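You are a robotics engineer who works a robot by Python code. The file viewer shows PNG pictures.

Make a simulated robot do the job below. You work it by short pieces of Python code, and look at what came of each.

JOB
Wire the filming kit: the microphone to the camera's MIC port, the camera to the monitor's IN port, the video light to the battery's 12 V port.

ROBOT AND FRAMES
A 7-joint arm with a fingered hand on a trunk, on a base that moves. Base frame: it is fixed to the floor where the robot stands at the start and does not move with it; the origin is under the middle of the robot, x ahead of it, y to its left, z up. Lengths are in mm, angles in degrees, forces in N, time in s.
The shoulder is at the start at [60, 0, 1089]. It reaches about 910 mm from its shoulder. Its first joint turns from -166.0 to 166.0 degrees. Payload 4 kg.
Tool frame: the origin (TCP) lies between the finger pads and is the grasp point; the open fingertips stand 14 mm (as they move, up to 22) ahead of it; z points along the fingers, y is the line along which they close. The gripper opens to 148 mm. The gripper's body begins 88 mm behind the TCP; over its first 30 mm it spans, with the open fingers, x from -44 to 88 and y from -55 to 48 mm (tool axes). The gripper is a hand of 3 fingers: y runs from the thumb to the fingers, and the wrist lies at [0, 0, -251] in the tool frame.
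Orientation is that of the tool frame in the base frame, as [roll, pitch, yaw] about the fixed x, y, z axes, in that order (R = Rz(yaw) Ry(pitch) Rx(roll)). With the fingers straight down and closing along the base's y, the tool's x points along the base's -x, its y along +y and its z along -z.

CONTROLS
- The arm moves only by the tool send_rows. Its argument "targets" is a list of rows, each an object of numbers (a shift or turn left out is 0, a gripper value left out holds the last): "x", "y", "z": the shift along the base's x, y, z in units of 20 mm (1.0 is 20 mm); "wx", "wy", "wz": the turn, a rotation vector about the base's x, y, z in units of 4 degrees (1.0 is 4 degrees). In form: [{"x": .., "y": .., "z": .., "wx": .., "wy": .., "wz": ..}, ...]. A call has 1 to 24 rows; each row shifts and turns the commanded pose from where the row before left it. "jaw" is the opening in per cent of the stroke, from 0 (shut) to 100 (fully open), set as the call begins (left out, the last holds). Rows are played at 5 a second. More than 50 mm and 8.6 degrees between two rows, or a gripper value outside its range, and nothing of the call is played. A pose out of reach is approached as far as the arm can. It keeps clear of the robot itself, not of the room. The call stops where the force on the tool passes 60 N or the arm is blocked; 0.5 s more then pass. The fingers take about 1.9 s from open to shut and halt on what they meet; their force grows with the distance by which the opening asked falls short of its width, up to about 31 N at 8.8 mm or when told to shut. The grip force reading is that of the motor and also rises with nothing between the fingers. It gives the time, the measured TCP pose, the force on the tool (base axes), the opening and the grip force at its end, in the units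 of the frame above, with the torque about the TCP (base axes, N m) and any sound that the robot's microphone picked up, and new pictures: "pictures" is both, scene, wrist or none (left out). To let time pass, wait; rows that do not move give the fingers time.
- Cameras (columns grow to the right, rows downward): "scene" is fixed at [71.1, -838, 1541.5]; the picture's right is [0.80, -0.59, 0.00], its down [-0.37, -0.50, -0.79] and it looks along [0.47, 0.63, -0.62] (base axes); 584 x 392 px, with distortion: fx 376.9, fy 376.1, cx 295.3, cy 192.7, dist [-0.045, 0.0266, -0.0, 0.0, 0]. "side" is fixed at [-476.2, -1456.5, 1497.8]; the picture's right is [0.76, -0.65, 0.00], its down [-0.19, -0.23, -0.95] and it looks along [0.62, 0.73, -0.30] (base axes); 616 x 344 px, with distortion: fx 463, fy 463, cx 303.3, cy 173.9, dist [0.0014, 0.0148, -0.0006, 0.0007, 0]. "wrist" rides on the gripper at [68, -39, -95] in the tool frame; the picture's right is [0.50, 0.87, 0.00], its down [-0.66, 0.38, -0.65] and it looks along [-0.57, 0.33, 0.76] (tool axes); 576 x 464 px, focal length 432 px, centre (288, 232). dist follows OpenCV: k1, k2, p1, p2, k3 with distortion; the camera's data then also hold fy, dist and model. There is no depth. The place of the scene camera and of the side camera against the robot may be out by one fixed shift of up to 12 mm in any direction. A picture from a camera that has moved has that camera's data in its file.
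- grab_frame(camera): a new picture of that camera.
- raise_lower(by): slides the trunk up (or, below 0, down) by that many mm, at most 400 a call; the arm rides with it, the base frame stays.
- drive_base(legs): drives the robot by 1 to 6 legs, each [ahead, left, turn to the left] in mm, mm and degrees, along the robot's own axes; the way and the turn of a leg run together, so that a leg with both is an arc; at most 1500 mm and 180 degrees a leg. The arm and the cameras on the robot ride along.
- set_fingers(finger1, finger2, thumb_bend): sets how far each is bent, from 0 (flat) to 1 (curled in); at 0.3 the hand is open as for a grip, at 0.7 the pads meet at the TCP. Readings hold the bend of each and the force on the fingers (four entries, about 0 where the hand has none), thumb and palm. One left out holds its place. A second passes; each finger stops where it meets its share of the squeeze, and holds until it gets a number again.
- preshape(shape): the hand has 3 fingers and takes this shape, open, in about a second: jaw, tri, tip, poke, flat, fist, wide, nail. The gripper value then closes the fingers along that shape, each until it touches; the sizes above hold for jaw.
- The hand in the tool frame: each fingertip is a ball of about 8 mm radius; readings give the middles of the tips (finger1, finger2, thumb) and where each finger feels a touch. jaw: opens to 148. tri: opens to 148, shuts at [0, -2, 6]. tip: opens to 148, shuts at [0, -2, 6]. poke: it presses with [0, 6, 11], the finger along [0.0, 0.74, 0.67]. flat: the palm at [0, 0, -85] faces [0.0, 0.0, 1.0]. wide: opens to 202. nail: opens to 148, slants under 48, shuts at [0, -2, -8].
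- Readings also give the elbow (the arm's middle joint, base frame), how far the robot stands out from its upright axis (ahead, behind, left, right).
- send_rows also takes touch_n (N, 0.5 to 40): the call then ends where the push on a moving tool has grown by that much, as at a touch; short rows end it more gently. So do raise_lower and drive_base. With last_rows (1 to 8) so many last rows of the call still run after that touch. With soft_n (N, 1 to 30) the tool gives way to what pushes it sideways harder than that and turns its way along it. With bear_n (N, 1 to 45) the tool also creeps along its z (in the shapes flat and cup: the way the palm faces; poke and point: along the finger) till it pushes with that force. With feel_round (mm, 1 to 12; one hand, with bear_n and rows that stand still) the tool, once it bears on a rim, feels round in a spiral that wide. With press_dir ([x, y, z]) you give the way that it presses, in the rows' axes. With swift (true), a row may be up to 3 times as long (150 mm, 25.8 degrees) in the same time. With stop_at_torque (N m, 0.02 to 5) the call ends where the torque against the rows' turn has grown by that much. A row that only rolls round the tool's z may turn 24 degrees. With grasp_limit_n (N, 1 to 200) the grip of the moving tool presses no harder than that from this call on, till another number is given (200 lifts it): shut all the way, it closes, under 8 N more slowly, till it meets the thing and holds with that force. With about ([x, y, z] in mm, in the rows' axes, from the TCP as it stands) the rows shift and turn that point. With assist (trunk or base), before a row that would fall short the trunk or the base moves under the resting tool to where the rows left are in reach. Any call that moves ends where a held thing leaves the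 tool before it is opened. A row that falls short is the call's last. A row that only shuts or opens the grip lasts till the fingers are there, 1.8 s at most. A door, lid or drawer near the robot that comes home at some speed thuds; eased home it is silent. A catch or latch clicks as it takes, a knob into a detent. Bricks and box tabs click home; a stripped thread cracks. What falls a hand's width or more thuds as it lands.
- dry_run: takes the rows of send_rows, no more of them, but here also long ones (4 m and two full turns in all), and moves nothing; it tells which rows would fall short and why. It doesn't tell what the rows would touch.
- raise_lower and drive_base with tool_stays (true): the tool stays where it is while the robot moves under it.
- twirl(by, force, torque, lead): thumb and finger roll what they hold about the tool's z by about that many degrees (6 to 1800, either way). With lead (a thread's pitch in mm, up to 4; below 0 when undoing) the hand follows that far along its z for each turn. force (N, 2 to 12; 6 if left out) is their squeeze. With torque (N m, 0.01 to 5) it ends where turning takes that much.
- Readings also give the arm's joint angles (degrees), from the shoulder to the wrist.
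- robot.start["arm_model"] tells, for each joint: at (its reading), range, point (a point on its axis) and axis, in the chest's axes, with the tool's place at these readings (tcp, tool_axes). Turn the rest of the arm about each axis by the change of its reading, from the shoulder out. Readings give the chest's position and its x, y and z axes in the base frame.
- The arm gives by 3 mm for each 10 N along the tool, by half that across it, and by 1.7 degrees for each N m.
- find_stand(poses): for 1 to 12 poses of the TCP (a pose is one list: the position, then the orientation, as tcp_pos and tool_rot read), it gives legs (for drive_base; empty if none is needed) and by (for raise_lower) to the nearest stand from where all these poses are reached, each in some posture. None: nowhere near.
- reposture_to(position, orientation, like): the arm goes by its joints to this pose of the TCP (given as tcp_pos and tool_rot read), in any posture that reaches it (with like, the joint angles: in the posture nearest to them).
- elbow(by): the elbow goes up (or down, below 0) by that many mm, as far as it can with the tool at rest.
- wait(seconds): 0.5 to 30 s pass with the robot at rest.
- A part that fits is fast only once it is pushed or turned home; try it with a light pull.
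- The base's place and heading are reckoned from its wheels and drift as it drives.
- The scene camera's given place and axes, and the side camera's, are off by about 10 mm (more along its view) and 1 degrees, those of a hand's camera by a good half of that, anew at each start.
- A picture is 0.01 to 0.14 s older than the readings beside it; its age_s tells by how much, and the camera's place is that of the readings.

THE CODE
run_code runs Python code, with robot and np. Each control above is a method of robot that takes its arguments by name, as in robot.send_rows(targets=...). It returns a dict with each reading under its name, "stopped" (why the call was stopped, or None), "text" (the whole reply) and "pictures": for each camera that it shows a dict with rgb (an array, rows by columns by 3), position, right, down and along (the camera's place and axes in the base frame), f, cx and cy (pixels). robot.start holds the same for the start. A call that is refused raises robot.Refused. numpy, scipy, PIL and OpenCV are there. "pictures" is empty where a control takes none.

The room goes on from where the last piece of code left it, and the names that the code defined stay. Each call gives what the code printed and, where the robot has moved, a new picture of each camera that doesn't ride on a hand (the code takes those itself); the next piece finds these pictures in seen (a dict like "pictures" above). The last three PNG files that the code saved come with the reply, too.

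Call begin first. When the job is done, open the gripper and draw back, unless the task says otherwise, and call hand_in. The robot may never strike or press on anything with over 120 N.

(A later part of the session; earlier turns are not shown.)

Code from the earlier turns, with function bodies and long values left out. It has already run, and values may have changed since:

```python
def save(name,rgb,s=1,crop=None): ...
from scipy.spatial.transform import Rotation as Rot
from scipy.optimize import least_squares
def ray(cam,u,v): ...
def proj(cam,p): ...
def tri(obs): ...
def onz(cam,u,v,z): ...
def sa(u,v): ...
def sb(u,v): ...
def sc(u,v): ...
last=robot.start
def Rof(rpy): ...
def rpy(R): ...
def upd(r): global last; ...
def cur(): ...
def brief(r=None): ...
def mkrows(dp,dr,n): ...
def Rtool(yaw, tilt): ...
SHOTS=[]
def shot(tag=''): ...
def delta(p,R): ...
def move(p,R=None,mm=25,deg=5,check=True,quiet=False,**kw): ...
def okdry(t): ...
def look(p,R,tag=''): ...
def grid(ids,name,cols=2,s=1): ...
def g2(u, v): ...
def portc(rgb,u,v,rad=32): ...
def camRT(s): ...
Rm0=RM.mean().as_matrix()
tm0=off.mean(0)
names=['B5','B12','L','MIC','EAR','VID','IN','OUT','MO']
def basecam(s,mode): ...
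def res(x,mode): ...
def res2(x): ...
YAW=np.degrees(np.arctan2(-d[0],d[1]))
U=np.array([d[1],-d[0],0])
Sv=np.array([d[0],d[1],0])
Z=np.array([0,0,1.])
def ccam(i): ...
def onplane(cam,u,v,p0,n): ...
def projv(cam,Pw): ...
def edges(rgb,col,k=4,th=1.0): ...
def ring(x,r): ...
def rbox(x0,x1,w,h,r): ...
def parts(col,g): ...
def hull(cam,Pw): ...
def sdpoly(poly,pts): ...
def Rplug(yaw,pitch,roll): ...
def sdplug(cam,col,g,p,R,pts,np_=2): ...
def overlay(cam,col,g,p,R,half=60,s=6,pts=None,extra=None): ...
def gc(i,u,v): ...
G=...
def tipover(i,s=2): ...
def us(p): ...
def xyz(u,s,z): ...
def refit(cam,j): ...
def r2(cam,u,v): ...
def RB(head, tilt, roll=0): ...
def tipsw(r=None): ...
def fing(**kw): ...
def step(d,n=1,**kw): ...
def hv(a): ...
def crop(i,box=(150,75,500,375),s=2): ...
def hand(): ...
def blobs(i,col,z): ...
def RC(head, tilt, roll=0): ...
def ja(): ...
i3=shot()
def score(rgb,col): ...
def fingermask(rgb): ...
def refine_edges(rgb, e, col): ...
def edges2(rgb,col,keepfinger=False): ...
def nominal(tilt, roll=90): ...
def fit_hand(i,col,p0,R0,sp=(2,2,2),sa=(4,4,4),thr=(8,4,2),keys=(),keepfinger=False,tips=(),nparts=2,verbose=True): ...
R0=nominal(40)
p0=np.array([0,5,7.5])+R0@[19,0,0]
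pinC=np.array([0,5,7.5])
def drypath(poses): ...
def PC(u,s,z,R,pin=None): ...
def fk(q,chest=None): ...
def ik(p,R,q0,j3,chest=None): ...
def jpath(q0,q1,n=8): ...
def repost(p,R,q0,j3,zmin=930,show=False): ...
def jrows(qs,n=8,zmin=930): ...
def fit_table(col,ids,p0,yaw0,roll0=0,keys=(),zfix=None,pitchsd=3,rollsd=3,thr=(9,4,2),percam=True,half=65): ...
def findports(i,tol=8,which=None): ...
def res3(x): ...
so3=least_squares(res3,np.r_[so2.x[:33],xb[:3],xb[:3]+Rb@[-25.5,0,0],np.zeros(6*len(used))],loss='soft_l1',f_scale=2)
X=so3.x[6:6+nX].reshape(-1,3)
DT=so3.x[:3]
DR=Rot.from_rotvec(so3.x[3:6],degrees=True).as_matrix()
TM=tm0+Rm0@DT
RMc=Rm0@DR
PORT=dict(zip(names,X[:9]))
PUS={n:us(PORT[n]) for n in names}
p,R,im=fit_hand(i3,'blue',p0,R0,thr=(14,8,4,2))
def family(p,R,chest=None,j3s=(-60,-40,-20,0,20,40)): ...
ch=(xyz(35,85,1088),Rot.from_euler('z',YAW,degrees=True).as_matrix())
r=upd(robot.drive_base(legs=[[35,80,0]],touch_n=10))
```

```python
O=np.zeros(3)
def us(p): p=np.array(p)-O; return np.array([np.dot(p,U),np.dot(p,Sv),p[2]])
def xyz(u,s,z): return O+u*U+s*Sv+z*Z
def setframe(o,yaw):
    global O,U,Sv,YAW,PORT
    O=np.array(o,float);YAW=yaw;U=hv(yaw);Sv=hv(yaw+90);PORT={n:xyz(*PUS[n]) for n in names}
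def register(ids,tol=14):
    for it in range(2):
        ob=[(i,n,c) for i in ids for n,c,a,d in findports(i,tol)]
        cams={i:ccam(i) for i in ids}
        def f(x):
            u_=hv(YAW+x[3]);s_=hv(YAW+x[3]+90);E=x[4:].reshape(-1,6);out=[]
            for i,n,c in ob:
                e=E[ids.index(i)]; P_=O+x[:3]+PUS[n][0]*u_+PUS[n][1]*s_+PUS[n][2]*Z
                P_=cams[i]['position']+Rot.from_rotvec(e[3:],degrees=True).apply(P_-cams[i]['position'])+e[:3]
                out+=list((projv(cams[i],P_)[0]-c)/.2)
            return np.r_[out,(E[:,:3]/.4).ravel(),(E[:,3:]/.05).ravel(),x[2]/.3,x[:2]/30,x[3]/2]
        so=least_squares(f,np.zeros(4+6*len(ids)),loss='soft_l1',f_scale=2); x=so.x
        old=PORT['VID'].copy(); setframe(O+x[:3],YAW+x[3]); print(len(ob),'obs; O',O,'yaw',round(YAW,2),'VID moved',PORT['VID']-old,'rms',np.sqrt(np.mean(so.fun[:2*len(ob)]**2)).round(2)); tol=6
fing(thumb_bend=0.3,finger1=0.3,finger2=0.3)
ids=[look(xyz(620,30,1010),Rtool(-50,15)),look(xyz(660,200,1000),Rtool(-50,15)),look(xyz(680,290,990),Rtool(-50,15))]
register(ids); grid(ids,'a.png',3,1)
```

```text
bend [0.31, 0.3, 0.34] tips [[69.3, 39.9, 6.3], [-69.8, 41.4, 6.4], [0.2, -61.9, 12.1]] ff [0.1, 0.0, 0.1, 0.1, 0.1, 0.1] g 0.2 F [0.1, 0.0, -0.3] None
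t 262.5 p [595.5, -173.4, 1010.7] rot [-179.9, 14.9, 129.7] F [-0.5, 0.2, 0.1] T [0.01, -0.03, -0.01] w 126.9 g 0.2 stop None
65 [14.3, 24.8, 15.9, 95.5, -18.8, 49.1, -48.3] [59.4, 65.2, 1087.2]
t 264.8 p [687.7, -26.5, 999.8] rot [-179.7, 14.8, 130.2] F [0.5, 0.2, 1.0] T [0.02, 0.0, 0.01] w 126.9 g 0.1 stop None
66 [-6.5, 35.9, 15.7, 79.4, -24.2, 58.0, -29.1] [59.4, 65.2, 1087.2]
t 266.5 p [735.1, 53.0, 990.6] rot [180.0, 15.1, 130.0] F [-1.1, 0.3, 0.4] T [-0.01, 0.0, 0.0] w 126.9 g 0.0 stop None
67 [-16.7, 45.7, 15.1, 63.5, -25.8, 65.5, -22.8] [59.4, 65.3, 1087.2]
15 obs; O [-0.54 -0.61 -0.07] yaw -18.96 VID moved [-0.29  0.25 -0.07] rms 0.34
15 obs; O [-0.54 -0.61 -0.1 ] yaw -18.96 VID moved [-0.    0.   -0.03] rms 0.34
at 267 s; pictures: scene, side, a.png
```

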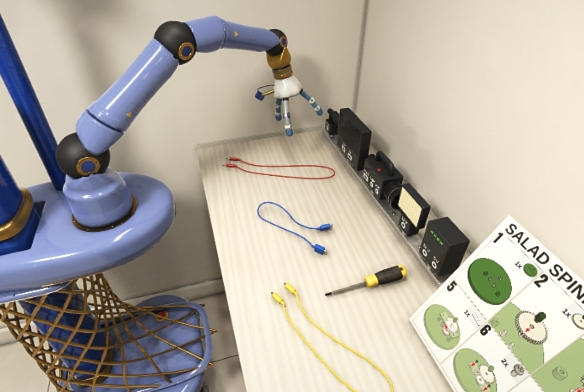

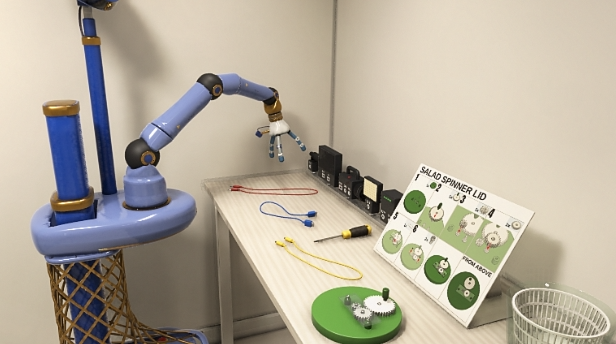

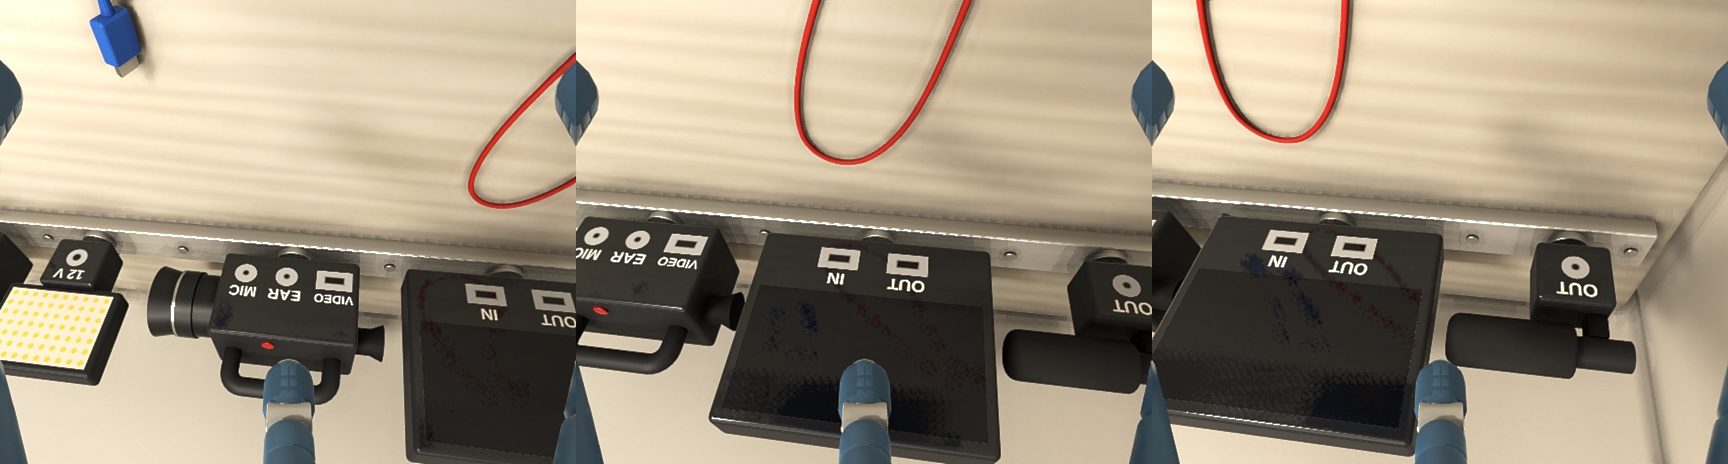

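```python
fing(finger1=0.5,finger2=0.5,thumb_bend=0.7)
fing(thumb_bend=1.0); fing(finger1=0.6,finger2=0.6,thumb_bend=1.0)
move(xyz(520,280,980),RC(134.4,0),deg=7); ja()
TILT=33
pf=np.array([541.3,162.9,855.6]); hd=134.4
R=RC(hd,TILT); move(pf-17*hv(hd)+[0,0,50]-22*hv(hd)-R@pinC,R); ja(); upd(robot.wait(seconds=.5)); i1=shot()
move(pf-17*hv(hd)+[0,0,24]-R@pinC,R); ja(); upd(robot.wait(seconds=.5)); i2=shot()
x,im=fit_table('red',[i1,i2],pf,hd,zfix=855.6,pitchsd=.5)
save('a.png',np.hstack([SHOTS[i2]['cam']['rgb'],im[0][:464],im[1][:464]]))
```

```text
bend [0.48, 0.48, 0.7] tips [[41.8, 23.8, 6.8], [-42.2, 24.1, 6.4], [0.2, -8.9, 6.1]] ff [0.0, 0.1, 0.1, 0.1, 0.0, 0.1] g 0.0 F [-0.6, 0.1, 0.2] None
bend [0.5, 0.5, 1.0] tips [[39.3, 22.8, 6.2], [-38.7, 23.9, 6.5], [-1.3, 27.6, -39.2]] ff [0.1, 0.1, 0.0, 0.0, 0.0, 0.1] g 0.0 F [-1.0, -0.6, 0.7] None
bend [0.6, 0.6, 1.0] tips [[23.1, 11.9, 5.5], [-23.3, 13.3, 6.3], [-1.3, 27.6, -39.2]] ff [0.1, 0.0, 0.0, 0.0, 0.0, 0.1] g 0.0 F [-0.1, 0.5, 0.2] None
t 273.5 p [583.6, 96.3, 981.3] rot [-179.9, 0.0, 44.3] F [0.4, 0.3, -0.6] T [-0.03, -0.01, 0.0] w 37.3 g 0.1 stop None
J [-22.6, 25.7, 3.2, 97.0, -1.5, 57.3, 53.1] elbow [ 262.96  149.12 1376.3 ]
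t 275.4 p [567.6, 134.7, 912.3] rot [-147.0, 0.1, 44.7] F [0.9, 0.3, 0.0] T [0.02, 0.01, -0.02] w 37.3 g 0.2 stop None
J [-10.1, 47.4, 12.7, 80.9, 14.6, 76.3, 40.5] elbow [ 359.53  136.4  1291.7 ]
t 276.7 p [553.2, 151.0, 889.0] rot [-146.9, 0.0, 44.2] F [-0.9, 0.3, -0.4] T [0.01, 0.02, -0.01] w 37.2 g 0.1 stop None
J [-11.1, 47.5, 13.1, 85.8, 15.5, 70.8, 40.6] elbow [ 360.82  140.33 1289.4 ]
red p [542.28 164.81 855.86] us [459.64 332.77 855.96] ypr [134.93   0.34   0.15] {} med 0.11 n 290
at 277 s; pictures: scene, side, a.png
```

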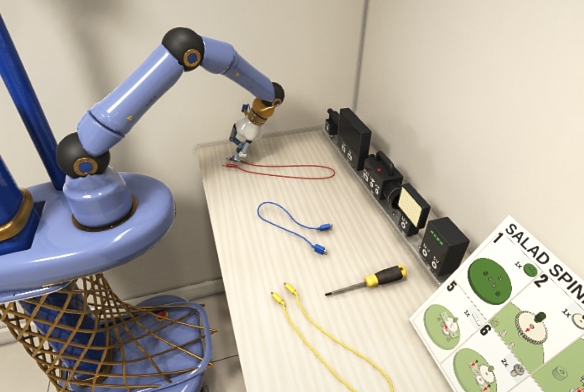

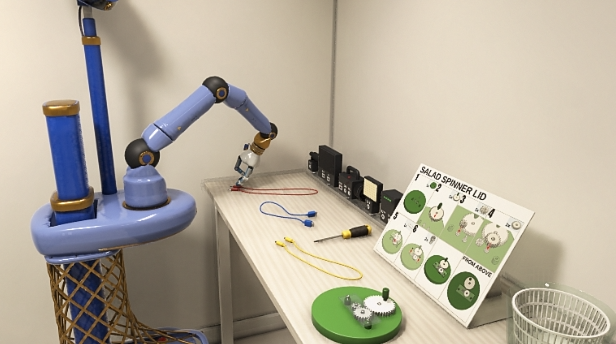

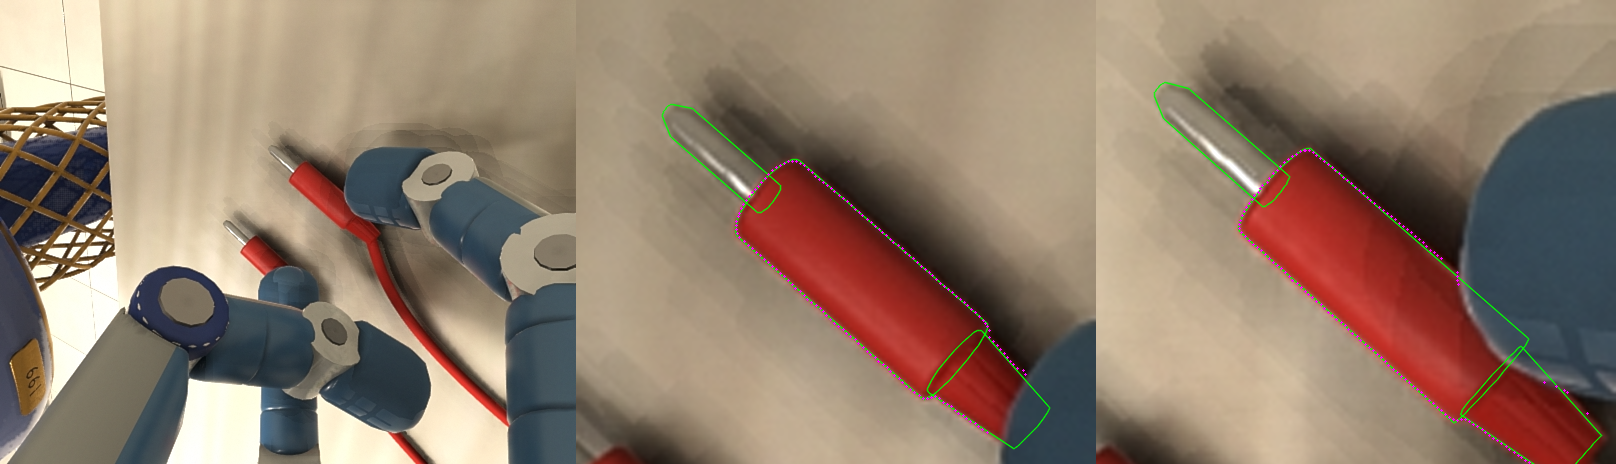

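```python
pf=x[:3].copy(); hd=x[3]; R=RC(hd,TILT)
fing(finger1=0.645,finger2=0.645)
move(pf-16*hv(hd)+[0,0,12]-R@pinC,R,mm=6,touch_n=3)
step([0,0,-10],14,touch_n=2.5); print(tipsw()); i0=shot()
step([0,0,-1],2); upd(robot.wait(seconds=.5)); print(last['mean force'])
fing(finger1=0.7,finger2=0.7); upd(robot.wait(seconds=.5)); hand(); i1=shot()
fing(finger1=0.7,finger2=0.7); upd(robot.wait(seconds=.5)); hand(); i2=shot(); print(last['mean force'])
save('a.png',np.hstack([crop(i,(150,75,450,350)) for i in (i0,i1,i2)]))
```

```text
bend [0.64, 0.64, 1.0] tips [[17.0, 9.9, 5.8], [-17.3, 9.7, 5.2], [-1.3, 27.6, -39.2]] ff [0.0, 0.0, 0.0, 0.1, 0.1, 0.0] g 0.1 F [-0.2, -0.9, 0.5] None
t 279.1 p [553.6, 153.2, 877.9] rot [-147.4, -0.1, 45.2] F [-0.1, 0.1, 0.8] T [-0.02, 0.01, 0.02] w 35.7 g 0.0 stop None
t 282.6 p [553.4, 153.6, 870.7] rot [-147.4, -0.1, 45.1] F [-0.7, -0.3, 3.7] T [0.0, -0.03, -0.01] w 36.3 g 0.7 stop stopped in row 14: the force on the tool changed by as much as was asked; the commanded pose now lies on the row's line, as far along as the tool got
[[567.55 162.11 860.68]
 [545.4  139.43 861.49]
 [583.89 121.34 888.85]]
t 283.5 p [554.8, 152.4, 868.7] rot [-147.4, -0.1, 45.1] F [0.0, -0.9, 3.4] T [0.0, -0.05, -0.02] w 35.9 g 1.0 stop None
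[0.26, -0.23, 3.7]
bend [0.67, 0.67, 1.0] tips [[10.0, 4.9, 7.8], [-9.5, 4.9, 8.4], [0.3, 27.6, -39.3]] ff [3.4, 3.1, 0.1, 0.0, 0.0, 0.1] g 2.9 F [0.9, -0.1, 2.3] None
tips [[10.0, 4.9, 7.8], [-9.5, 4.9, 8.4]] ff [3.6, 2.9] touch [[5.1, 6.3, 11.6], [-4.3, 5.8, 11.4], None]
bend [0.69, 0.7, 1.0] tips [[8.3, 5.0, 6.4], [-7.8, 3.9, 4.8], [0.2, 28.2, -39.4]] ff [7.5, 6.9, 0.1, 0.0, 0.0, 0.1] g 7.7 F [0.2, -0.2, 1.1] None
tips [[8.3, 5.0, 6.4], [-8.7, 3.0, 5.0]] ff [7.7, 7.1] touch [[2.9, 6.8, 11.9], [-3.6, 6.6, 12.5], None]
[0.66, 0.01, 1.12]
at 287 s; pictures: scene, side, a.png
```

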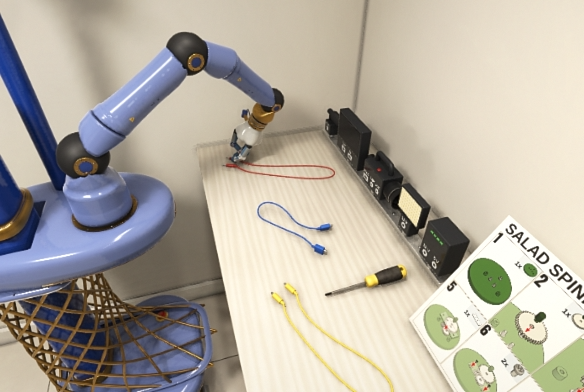

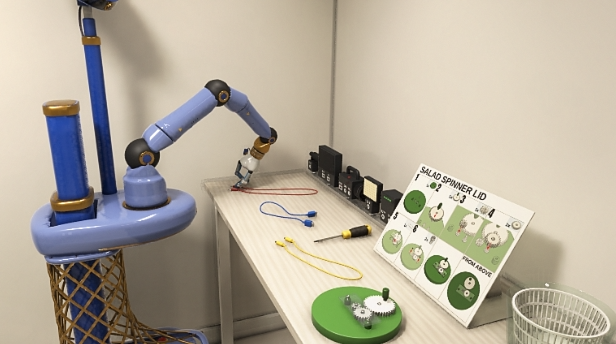

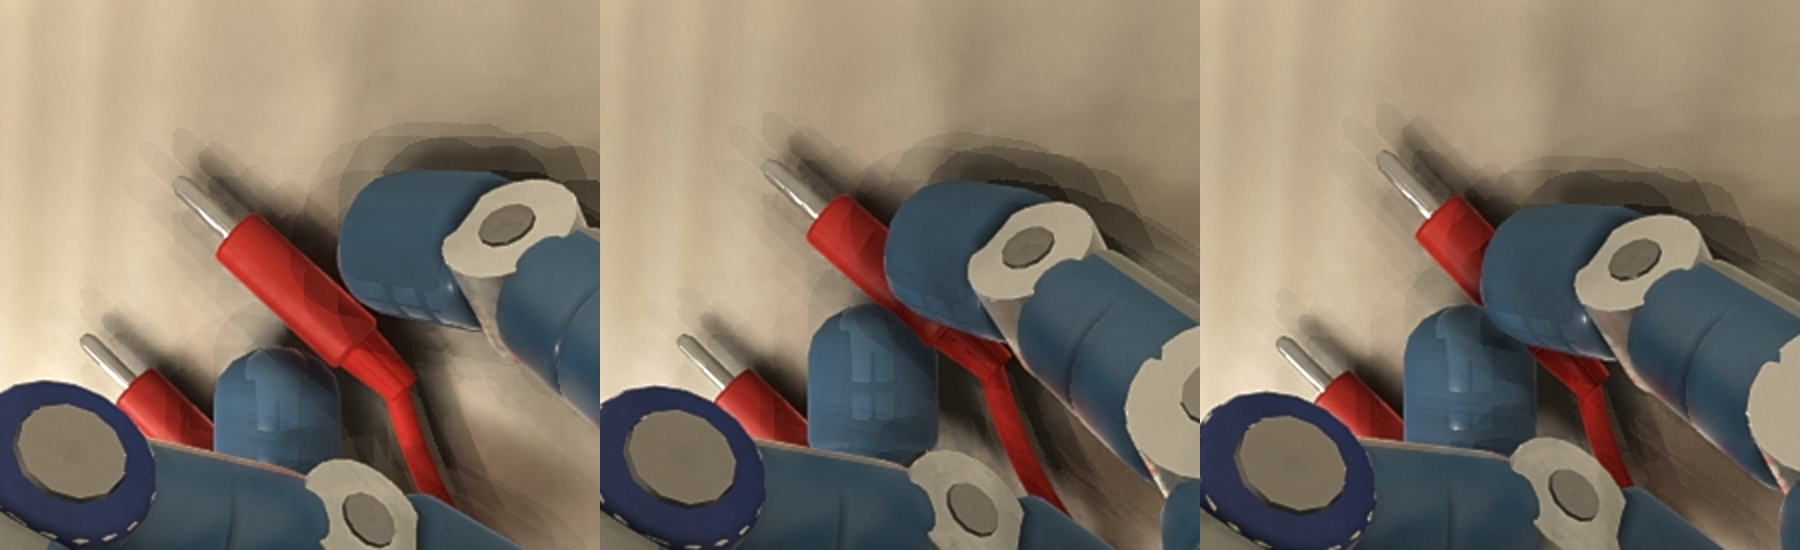

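```python
def inhand(i,col,tilt=None,d=16,low=0,prev=None,**kw):
    tp=SHOTS[i]['tips']; m=(tp[0]+tp[1])/2
    if prev is None:
        R0=nominal(tilt or TILT,90 if col=='blue' else 0); up=RC(0,tilt or TILT).T@Z
        p0=m+R0[:,0]*d-up*low; kw.setdefault('thr',(16,9,4,2))
    else: p0,R0=prev
    p,R,im=fit_hand(i,col,p0,R0,**kw)
    Rn=RC(0,tilt or TILT); a=Rn@R[:,0]; q=p+R[:,0]*((m-p)@R[:,0]); o=Rn@(q-m)
    print('  pinch %.1f behind front; axis left %.1f, up %.1f of tips; yaw %.1f, nose up %.1f'%((p-m)@R[:,0],o[1],o[2],np.degrees(np.arctan2(a[1],a[0])),np.degrees(np.arcsin(a[2]))))
    return p,R,im
for i in (i0,i1,i2): inhand(i,'red',low=6,sp=(3,3,3))
step([0,0,2],2)
fing(finger1=0.645,finger2=0.645)
step([0,0,-4.5],6,touch_n=12); upd(robot.wait(seconds=.5)); print(last['mean force'],tipsw()); hand(); i0=shot()
fing(finger1=0.7,finger2=0.7); upd(robot.wait(seconds=.5)); hand(); i1=shot(); print(last['mean force'])
ims=[inhand(i,'red',low=6,sp=(3,3,3))[2] for i in (i0,i1)]
save('a.png',np.hstack(ims))
```

```text
red d [ 3.68 -0.15  3.87] rot(roll,pitch,yaw) [-0.32  3.34  2.07] [] sd [0.13 0.41 0.63 3.89 2.   1.31] n 175 med 0.16
  pinch 19.8 behind front; axis left -0.9, up -1.0 of tips; yaw 2.1, nose up -3.3
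red d [ 2.65 -0.85  2.82] rot(roll,pitch,yaw) [-0.26  0.14  0.6 ] [] sd [0.22 0.5  0.78 3.93 2.03 1.33] n 121 med 0.14
  pinch 18.7 behind front; axis left -1.1, up -3.1 of tips; yaw 0.6, nose up -0.1
red d [ 1.24 -3.74  1.88] rot(roll,pitch,yaw) [-0.32  1.8  -4.84] [] sd [0.27 0.55 0.87 3.96 1.99 1.37] n 108 med 0.21
  pinch 17.6 behind front; axis left -2.3, up -3.6 of tips; yaw -4.8, nose up -1.8
t 287.9 p [553.5, 154.3, 871.4] rot [-147.4, -0.1, 45.1] F [0.4, 0.1, 1.3] T [0.01, -0.02, 0.02] w 37.5 g 2.4 stop None
bend [0.64, 0.64, 0.99] tips [[17.2, 10.3, 5.7], [-15.9, 9.8, 4.4], [-0.1, 27.8, -37.2]] ff [0.0, 0.1, 0.0, 0.0, 0.0, 0.1] g 0.1 F [0.2, 0.2, 0.3] None
t 290.7 p [555.1, 153.1, 868.4] rot [-147.4, -0.2, 45.1] F [0.3, -1.2, 7.3] T [-0.04, -0.05, 0.05] w 35.4 g 3.7 stop None
[-0.46, -0.7, 8.23] [[568.04 163.43 858.63]
 [544.46 139.77 858.85]
 [584.4  123.16 885.7 ]]
tips [[17.2, 9.1, 5.8], [-16.2, 8.9, 5.6]] ff [4.5, 6.6] touch [[12.9, 11.8, 13.8], [-11.9, 11.4, 14.5], None]
bend [0.67, 0.68, 1.0] tips [[12.5, 4.3, 8.0], [-9.5, 2.6, 8.8], [0.2, 28.1, -38.6]] ff [4.5, 5.2, 0.0, 0.0, 0.0, 0.0] g 4.6 F [0.7, -1.1, 9.6] None
tips [[14.8, 3.3, 8.2], [-10.3, 0.3, 9.9]] ff [4.2, 5.5] touch [[12.3, 7.9, 17.3], [-8.1, 4.8, 19.1], None]
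[0.83, -1.51, 9.79]
red d [ 4.87 -2.92  4.97] rot(roll,pitch,yaw) [-0.59  4.12 -1.42] [] sd [0.11 0.39 0.6  3.92 1.92 1.27] n 180 med 0.16
  pinch 21.0 behind front; axis left -2.4, up 0.5 of tips; yaw -1.4, nose up -4.1
red d [ 0.93 -1.64  3.52] rot(roll,pitch,yaw) [-0.43  3.81  0.98] [] sd [0.17 0.39 0.62 3.88 2.07 1.32] n 160 med 0.19
  pinch 17.0 behind front; axis left -1.9, up -1.4 of tips; yaw 1.0, nose up -3.8
at 293 s; pictures: scene, side, a.png
```

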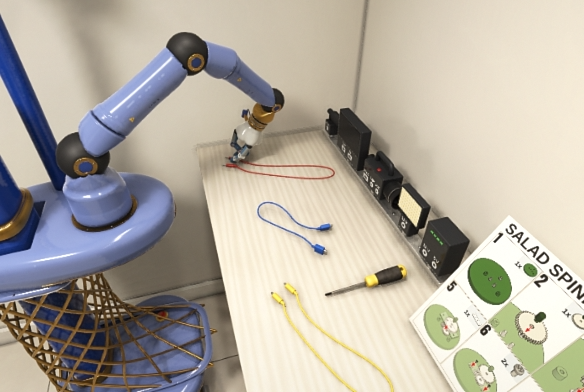

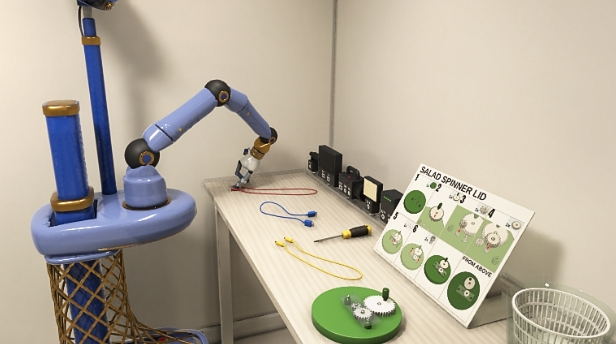

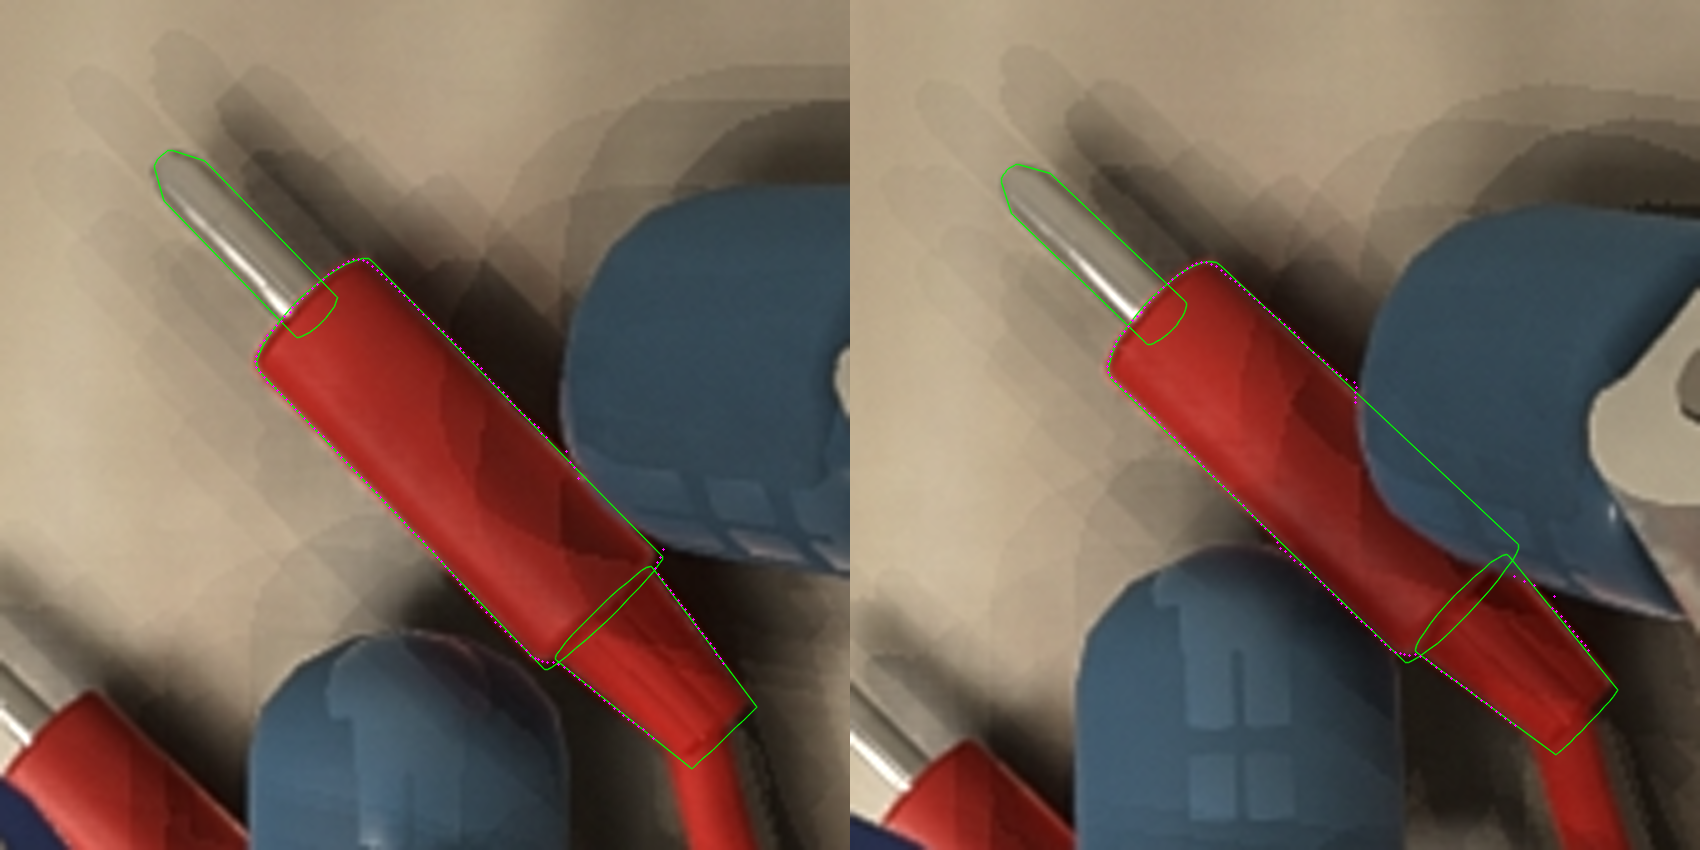

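```python
ims=[]
step([0,0,1.0],2); 
for b in (0.68,0.69):
    fing(finger1=b,finger2=b); upd(robot.wait(seconds=.5)); hand(); i1=shot(); print(last['mean force'])
    ims.append(inhand(i1,'red',low=6,sp=(3,3,3))[2])
save('a.png',np.hstack(ims))
```

```text
t 293.6 p [554.4, 152.9, 869.5] rot [-147.3, -0.2, 45.1] F [1.6, -0.9, 8.5] T [-0.01, -0.03, -0.01] w 39.4 g 4.2 stop None
bend [0.67, 0.71, 1.0] tips [[14.4, 1.4, 7.3], [-4.7, 0.9, 4.5], [0.7, 28.9, -40.6]] ff [2.5, 1.2, 0.0, 0.1, 0.0, 0.1] g 2.2 F [0.1, 0.4, 1.9] None
tips [[4.1, 12.8, 3.0], [-13.4, 2.0, 7.0]] ff [4.7, 1.6] touch [[-1.6, 15.4, 9.2], [-9.4, 6.1, 8.9], None]
[-0.04, 0.13, 2.92]
red d [-1.   -5.93  3.27] rot(roll,pitch,yaw) [  0.08   5.18 -11.74] [] sd [0.14 0.46 0.67 3.92 1.78 1.23] n 131 med 0.22
  pinch 16.1 behind front; axis left -2.7, up -1.3 of tips; yaw -11.8, nose up -5.2
bend [0.71, 0.73, 1.0] tips [[6.7, -4.2, 4.5], [7.6, 18.4, 0.0], [0.3, 27.7, -38.9]] ff [0.6, 5.1, 0.1, 0.1, 0.1, 0.1] g 3.0 F [-0.6, -1.5, 5.1] None
tips [[9.1, 3.3, 1.8], [-10.8, 10.7, 2.6]] ff [13.5, 0.1] touch [[7.0, 9.2, 7.2], None, None]
[-0.44, 1.07, 7.74]
numpy/_core/fromnumeric.py:3860: RuntimeWarning: Mean of empty slice.
  return _methods._mean(a, axis=axis, dtype=dtype,
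numpy/_core/_methods.py:144: RuntimeWarning: invalid value encountered in scalar divide
  ret = ret.dtype.type(ret / rcount)
red d [0. 0. 0.] rot(roll,pitch,yaw) [0. 0. 0.] [] sd [3. 3. 3. 4. 4. 4.] n 0 med nan
  pinch 16.0 behind front; axis left 0.0, up -6.0 of tips; yaw 0.0, nose up -0.0
at 298 s; pictures: scene, side, a.png
```

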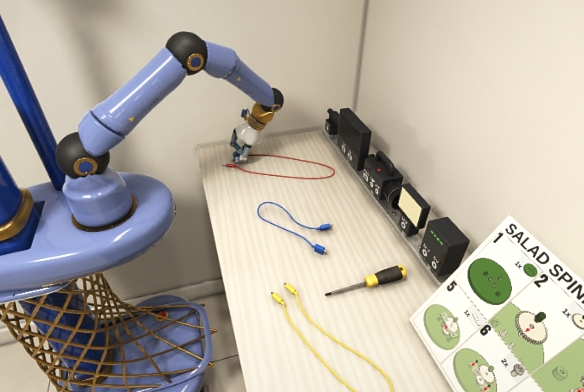

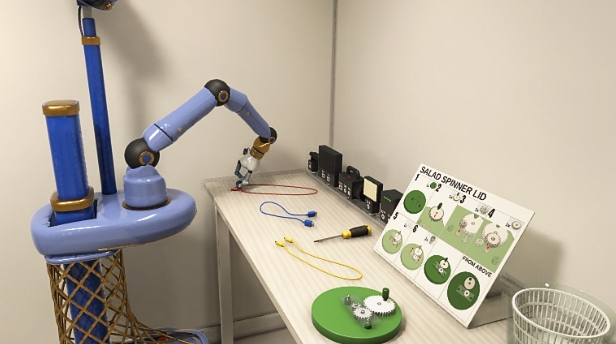

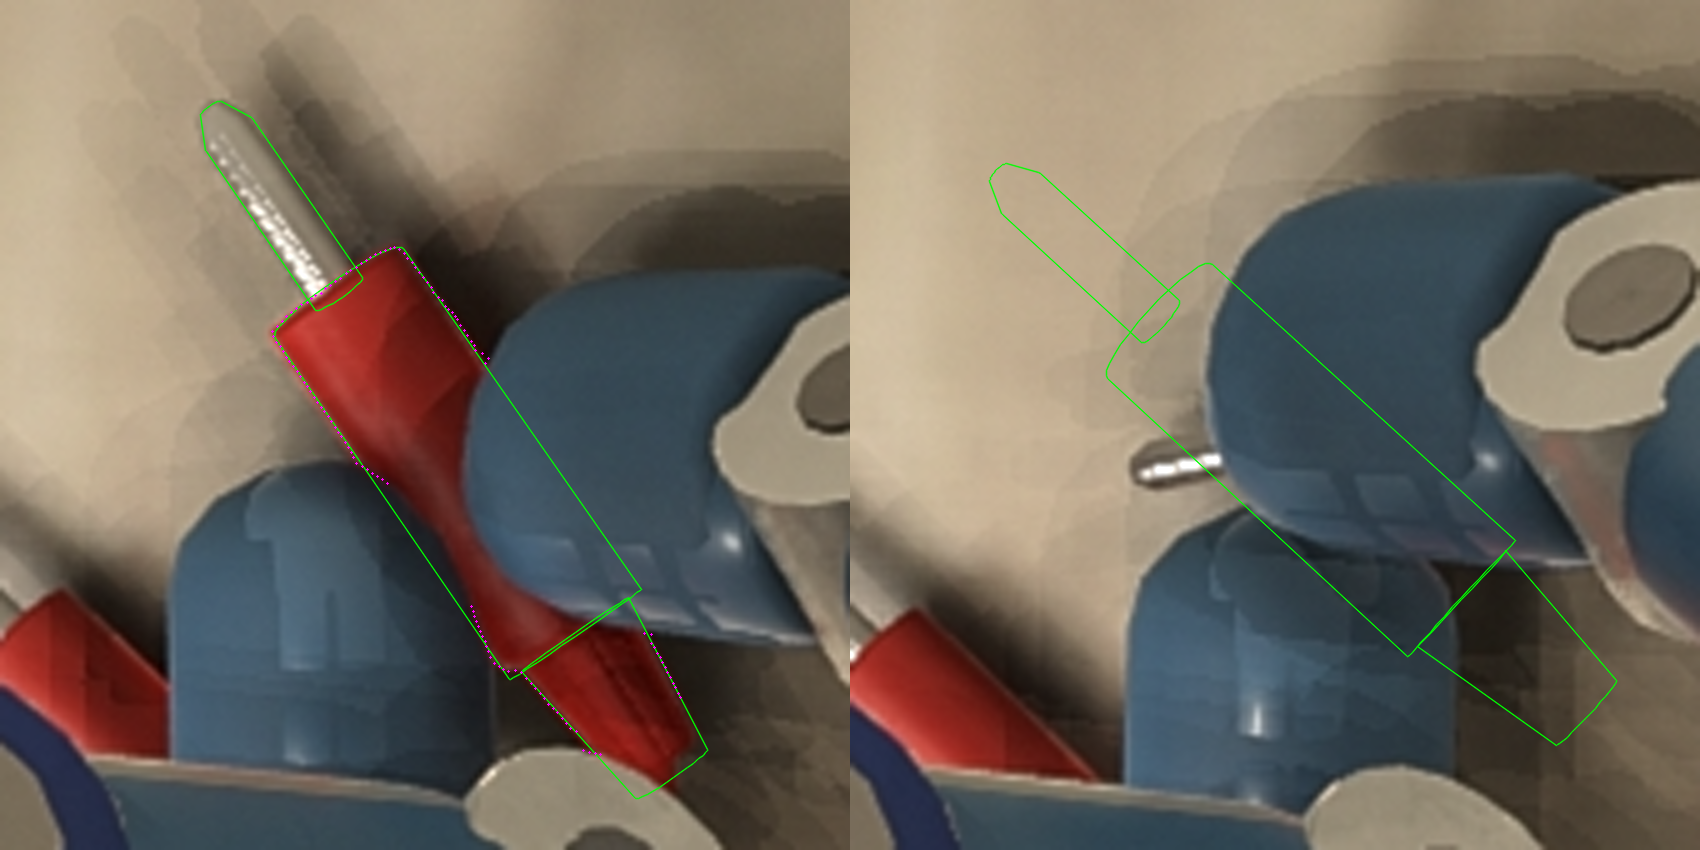

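```python
step([0,0,3],2); hand()
fing(finger1=0.62,finger2=0.62,thumb_bend=1.0)
step([0,0,30],4); fing(finger1=0.55,finger2=0.55); upd(robot.wait(seconds=1)); hand(); i=shot()
save('a.png',SHOTS[i]['cam']['rgb'],2)
```

```text
t 298.7 p [553.7, 151.6, 872.8] rot [-147.2, 0.0, 45.0] F [-3.4, -1.3, 11.3] T [-0.01, -0.02, -0.01] w 36.0 g 9.1 stop None
tips [[5.9, 4.0, 5.6], [-4.3, 19.2, 5.1]] ff [12.1, 6.1] touch [[3.8, 10.5, 10.3], [-3.8, 14.6, 14.4], None]
bend [0.63, 0.64, 1.0] tips [[22.0, 3.2, 7.3], [-11.1, 24.8, 1.9], [0.1, 27.9, -39.2]] ff [0.0, 10.9, 0.1, 0.1, 0.0, 0.0] g 5.7 F [-2.3, -2.3, 10.6] None
t 301.4 p [554.4, 154.3, 899.1] rot [-147.3, 0.0, 45.0] F [0.9, 0.4, 0.8] T [0.0, 0.0, -0.02] w 36.4 g 0.1 stop None
bend [0.55, 0.55, 1.0] tips [[30.7, 17.4, 4.9], [-30.9, 17.7, 5.9], [0.2, 27.7, -38.0]] ff [0.1, 0.1, 0.0, 0.0, 0.0, 0.0] g 0.1 F [-0.4, 0.7, 0.6] None
tips [[30.7, 17.4, 4.9], [-30.9, 17.7, 5.9]] ff [0.0, 0.1] touch None
at 303 s; pictures: scene, side, a.png
```

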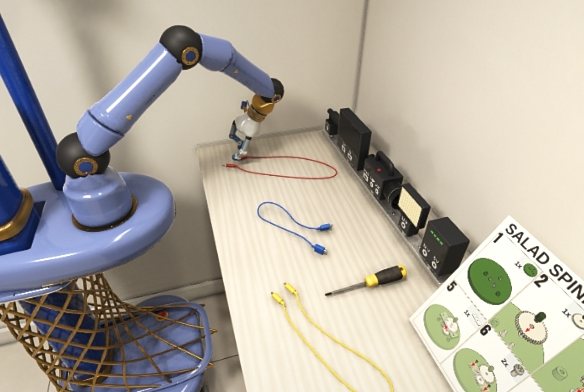

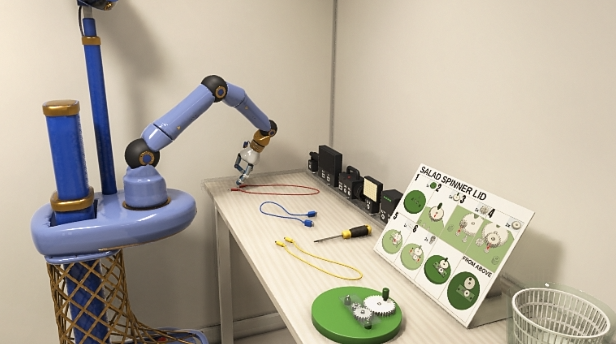

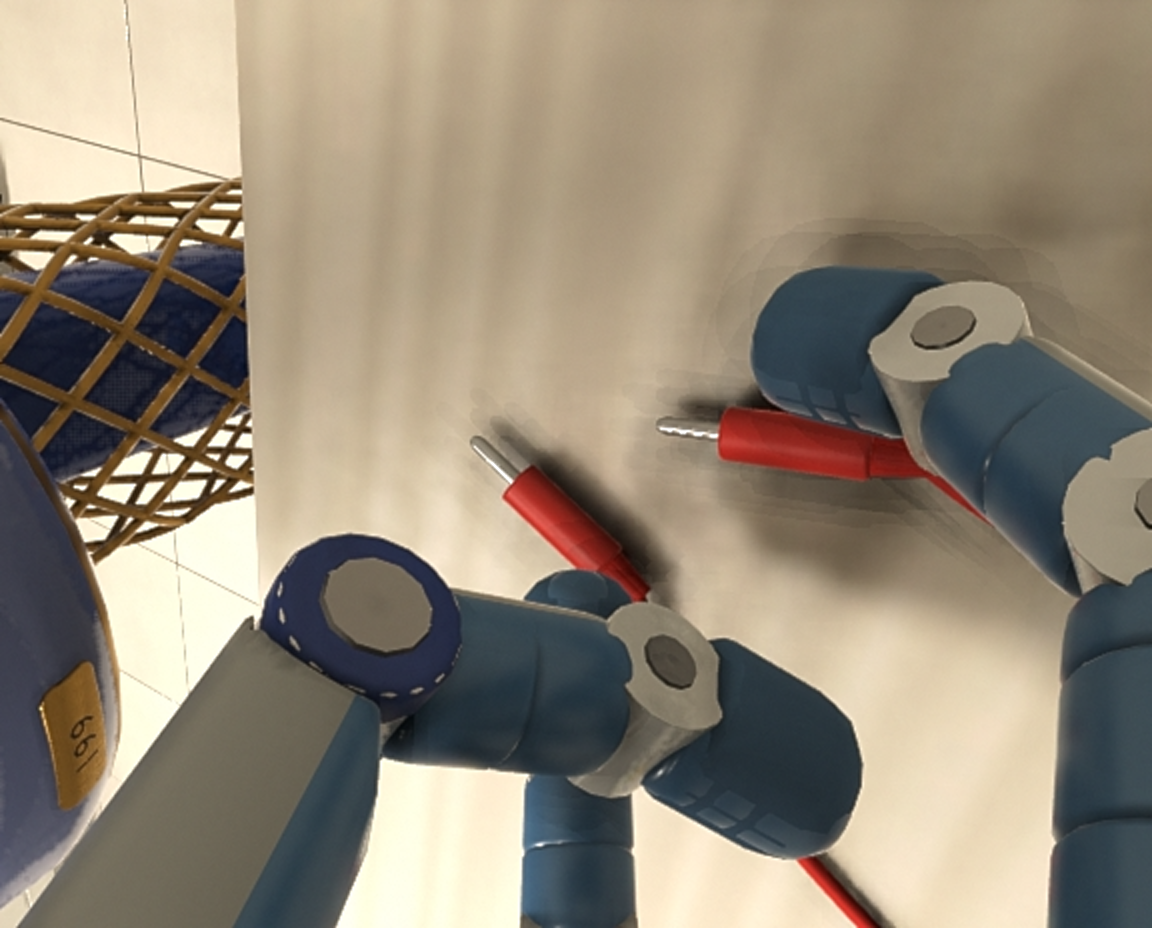

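```python
c=ccam(i); pa=onz(c,360,217,855.6); pb=onz(c,435,229,855.6); hd=np.degrees(np.arctan2(*(pa-pb)[1::-1])); print(pa,hd)
fing(finger1=0.6,finger2=0.6)
R=RC(hd,TILT); move(pa-40*hv(hd)+[0,0,45]-R@pinC,R); ja(); upd(robot.wait(seconds=.5)); i1=shot()
move(pa-22*hv(hd)+[0,0,24]-R@pinC,R); ja(); upd(robot.wait(seconds=.5)); i2=shot()
x,im=fit_table('red',[i1,i2],pa,hd,zfix=855.6,pitchsd=.3,keys=('L','r','b0','b1'))
save('a.png',np.hstack([SHOTS[i2]['cam']['rgb'],im[0][:464],im[1][:464]]))
```

```text
[560.97 147.19 855.6 ] 170.27044784944496
bend [0.6, 0.6, 0.99] tips [[23.0, 12.5, 6.0], [-22.8, 12.9, 5.9], [0.2, 27.7, -38.0]] ff [0.0, 0.0, 0.0, 0.0, 0.1, 0.0] g 0.1 F [0.3, -0.3, 0.1] None
t 306.4 p [599.4, 140.9, 909.6] rot [-147.2, 0.0, 80.3] F [-0.5, 0.6, -0.4] T [0.01, -0.01, 0.01] w 37.3 g 0.1 stop None
J [-19.4, 61.9, 14.3, 52.8, -1.6, 97.4, 20.7] elbow [ 388.14  193.48 1216.3 ]
t 307.7 p [582.7, 142.6, 889.5] rot [-147.0, -0.1, 80.2] F [-0.6, 0.9, 0.9] T [-0.04, -0.01, 0.02] w 37.3 g 0.0 stop None
J [-18.9, 60.0, 14.4, 60.8, -1.4, 91.4, 20.8] elbow [ 385.38  190.74 1225.9 ]
red p [560.65 147.41 855.63] us [482.67 322.29 855.73] ypr [172.15   0.03  -0.55] {'L': 25.38, 'r': 4.83, 'b0': 3.99, 'b1': 2.85} med 0.1 n 305
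at 308 s; pictures: scene, side, a.png
```

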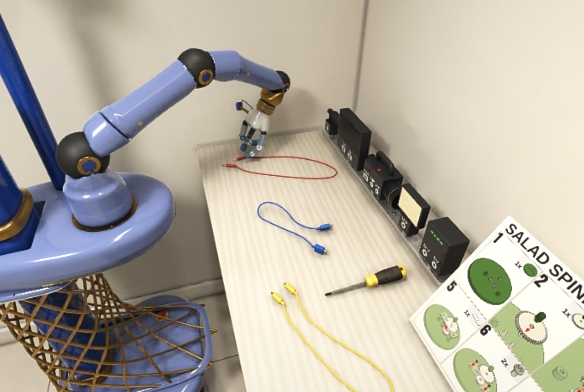

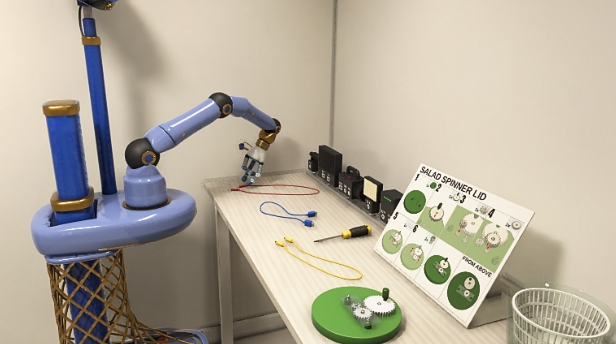

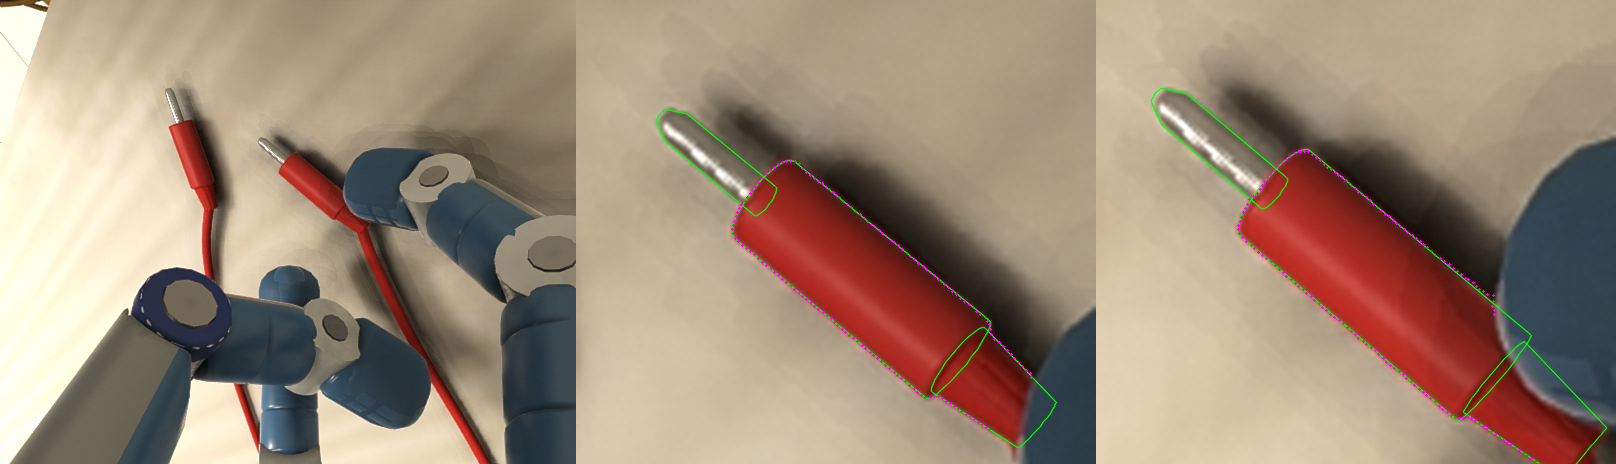

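```python
G['red'].update(L=25.4,r=4.85,b0=4.0,b1=2.85)
pf=x[:3].copy(); hd=x[3]; R=RC(hd,TILT)
fing(finger1=0.65,finger2=0.65)
move(pf-15*hv(hd)+[0,0,11]-R@pinC,R,mm=6,touch_n=3)
step([0,0,-9],14,touch_n=2.0); print(tipsw()); upd(robot.wait(seconds=.7)); print(last['mean force']); i0=shot()
inhand(i0,'red',low=5,sp=(3,3,3))
fing(finger1=0.7,finger2=0.7); upd(robot.wait(seconds=.5)); hand(); i1=shot(); print(last['mean force'])
step([0,0,8],8); upd(robot.wait(seconds=1)); hand(); i2=shot()
ims=[inhand(i,'red',low=5,sp=(3,3,3))[2] for i in (i1,i2)]
save('a.png',np.hstack(ims))
```

```text
bend [0.65, 0.65, 0.99] tips [[14.8, 7.1, 5.6], [-15.2, 9.0, 6.0], [0.2, 27.7, -38.0]] ff [0.0, 0.0, 0.0, 0.0, 0.1, 0.0] g 0.1 F [0.1, 0.1, -0.1] None
t 310.4 p [574.9, 145.4, 875.9] rot [-147.1, 0.0, 82.2] F [-0.6, -0.1, 0.1] T [-0.03, -0.02, 0.0] w 36.1 g 0.2 stop None
t 313.4 p [575.8, 146.2, 869.6] rot [-147.1, 0.0, 82.2] F [-0.7, 0.2, 1.5] T [-0.02, -0.03, 0.0] w 34.6 g 0.4 stop stopped in row 12: the force on the tool changed by as much as was asked; the commanded pose now lies on the row's line, as far along as the tool got
[[582.39 160.74 861.18]
 [577.14 130.67 859.63]
 [619.32 140.44 886.46]]
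[-0.24, 0.05, 2.02]
red d [ 1.3  -0.92  2.07] rot(roll,pitch,yaw) [-0.33  1.33  0.33] [] sd [0.12 0.45 0.69 3.94 1.83 1.19] n 164 med 0.16
  pinch 17.4 behind front; axis left -1.0, up -2.5 of tips; yaw 0.3, nose up -1.3
bend [0.71, 0.67, 1.0] tips [[6.0, 3.8, 4.4], [-11.9, 3.5, 7.6], [-0.3, 27.8, -40.3]] ff [4.4, 4.5, 0.1, 0.1, 0.0, 0.1] g 4.3 F [-0.9, 0.3, 1.1] None
tips [[5.3, 4.7, 4.0], [-11.9, 3.5, 7.6]] ff [4.4, 4.3] touch [[1.0, 8.0, 12.6], [-8.1, 6.2, 10.1], None]
[-0.34, 0.03, 0.8]
t 317.9 p [575.1, 146.5, 877.1] rot [-147.1, 0.0, 82.2] F [-0.1, -0.4, 0.1] T [0.0, -0.03, 0.02] w 33.9 g 3.7 stop None
tips [[4.4, 6.9, 3.7], [-12.2, 3.1, 8.3]] ff [4.1, 3.6] touch [[0.1, 10.4, 11.0], [-7.5, 7.2, 10.6], None]
red d [ 1.22 -3.16 -0.62] rot(roll,pitch,yaw) [-0.09  1.8  -5.1 ] [] sd [0.21 0.55 0.83 3.97 1.76 1.22] n 102 med 0.11
  pinch 17.6 behind front; axis left -1.6, up -5.1 of tips; yaw -5.1, nose up -1.8
red d [ 0.95 -4.78 -4.7 ] rot(roll,pitch,yaw) [ -0.3    8.38 -15.1 ] [] sd [0.23 0.53 0.84 3.92 1.93 1.38] n 105 med 0.12
  pinch 18.8 behind front; axis left 0.1, up -7.0 of tips; yaw -15.2, nose up -8.2
at 319 s; pictures: scene, side, a.png
```

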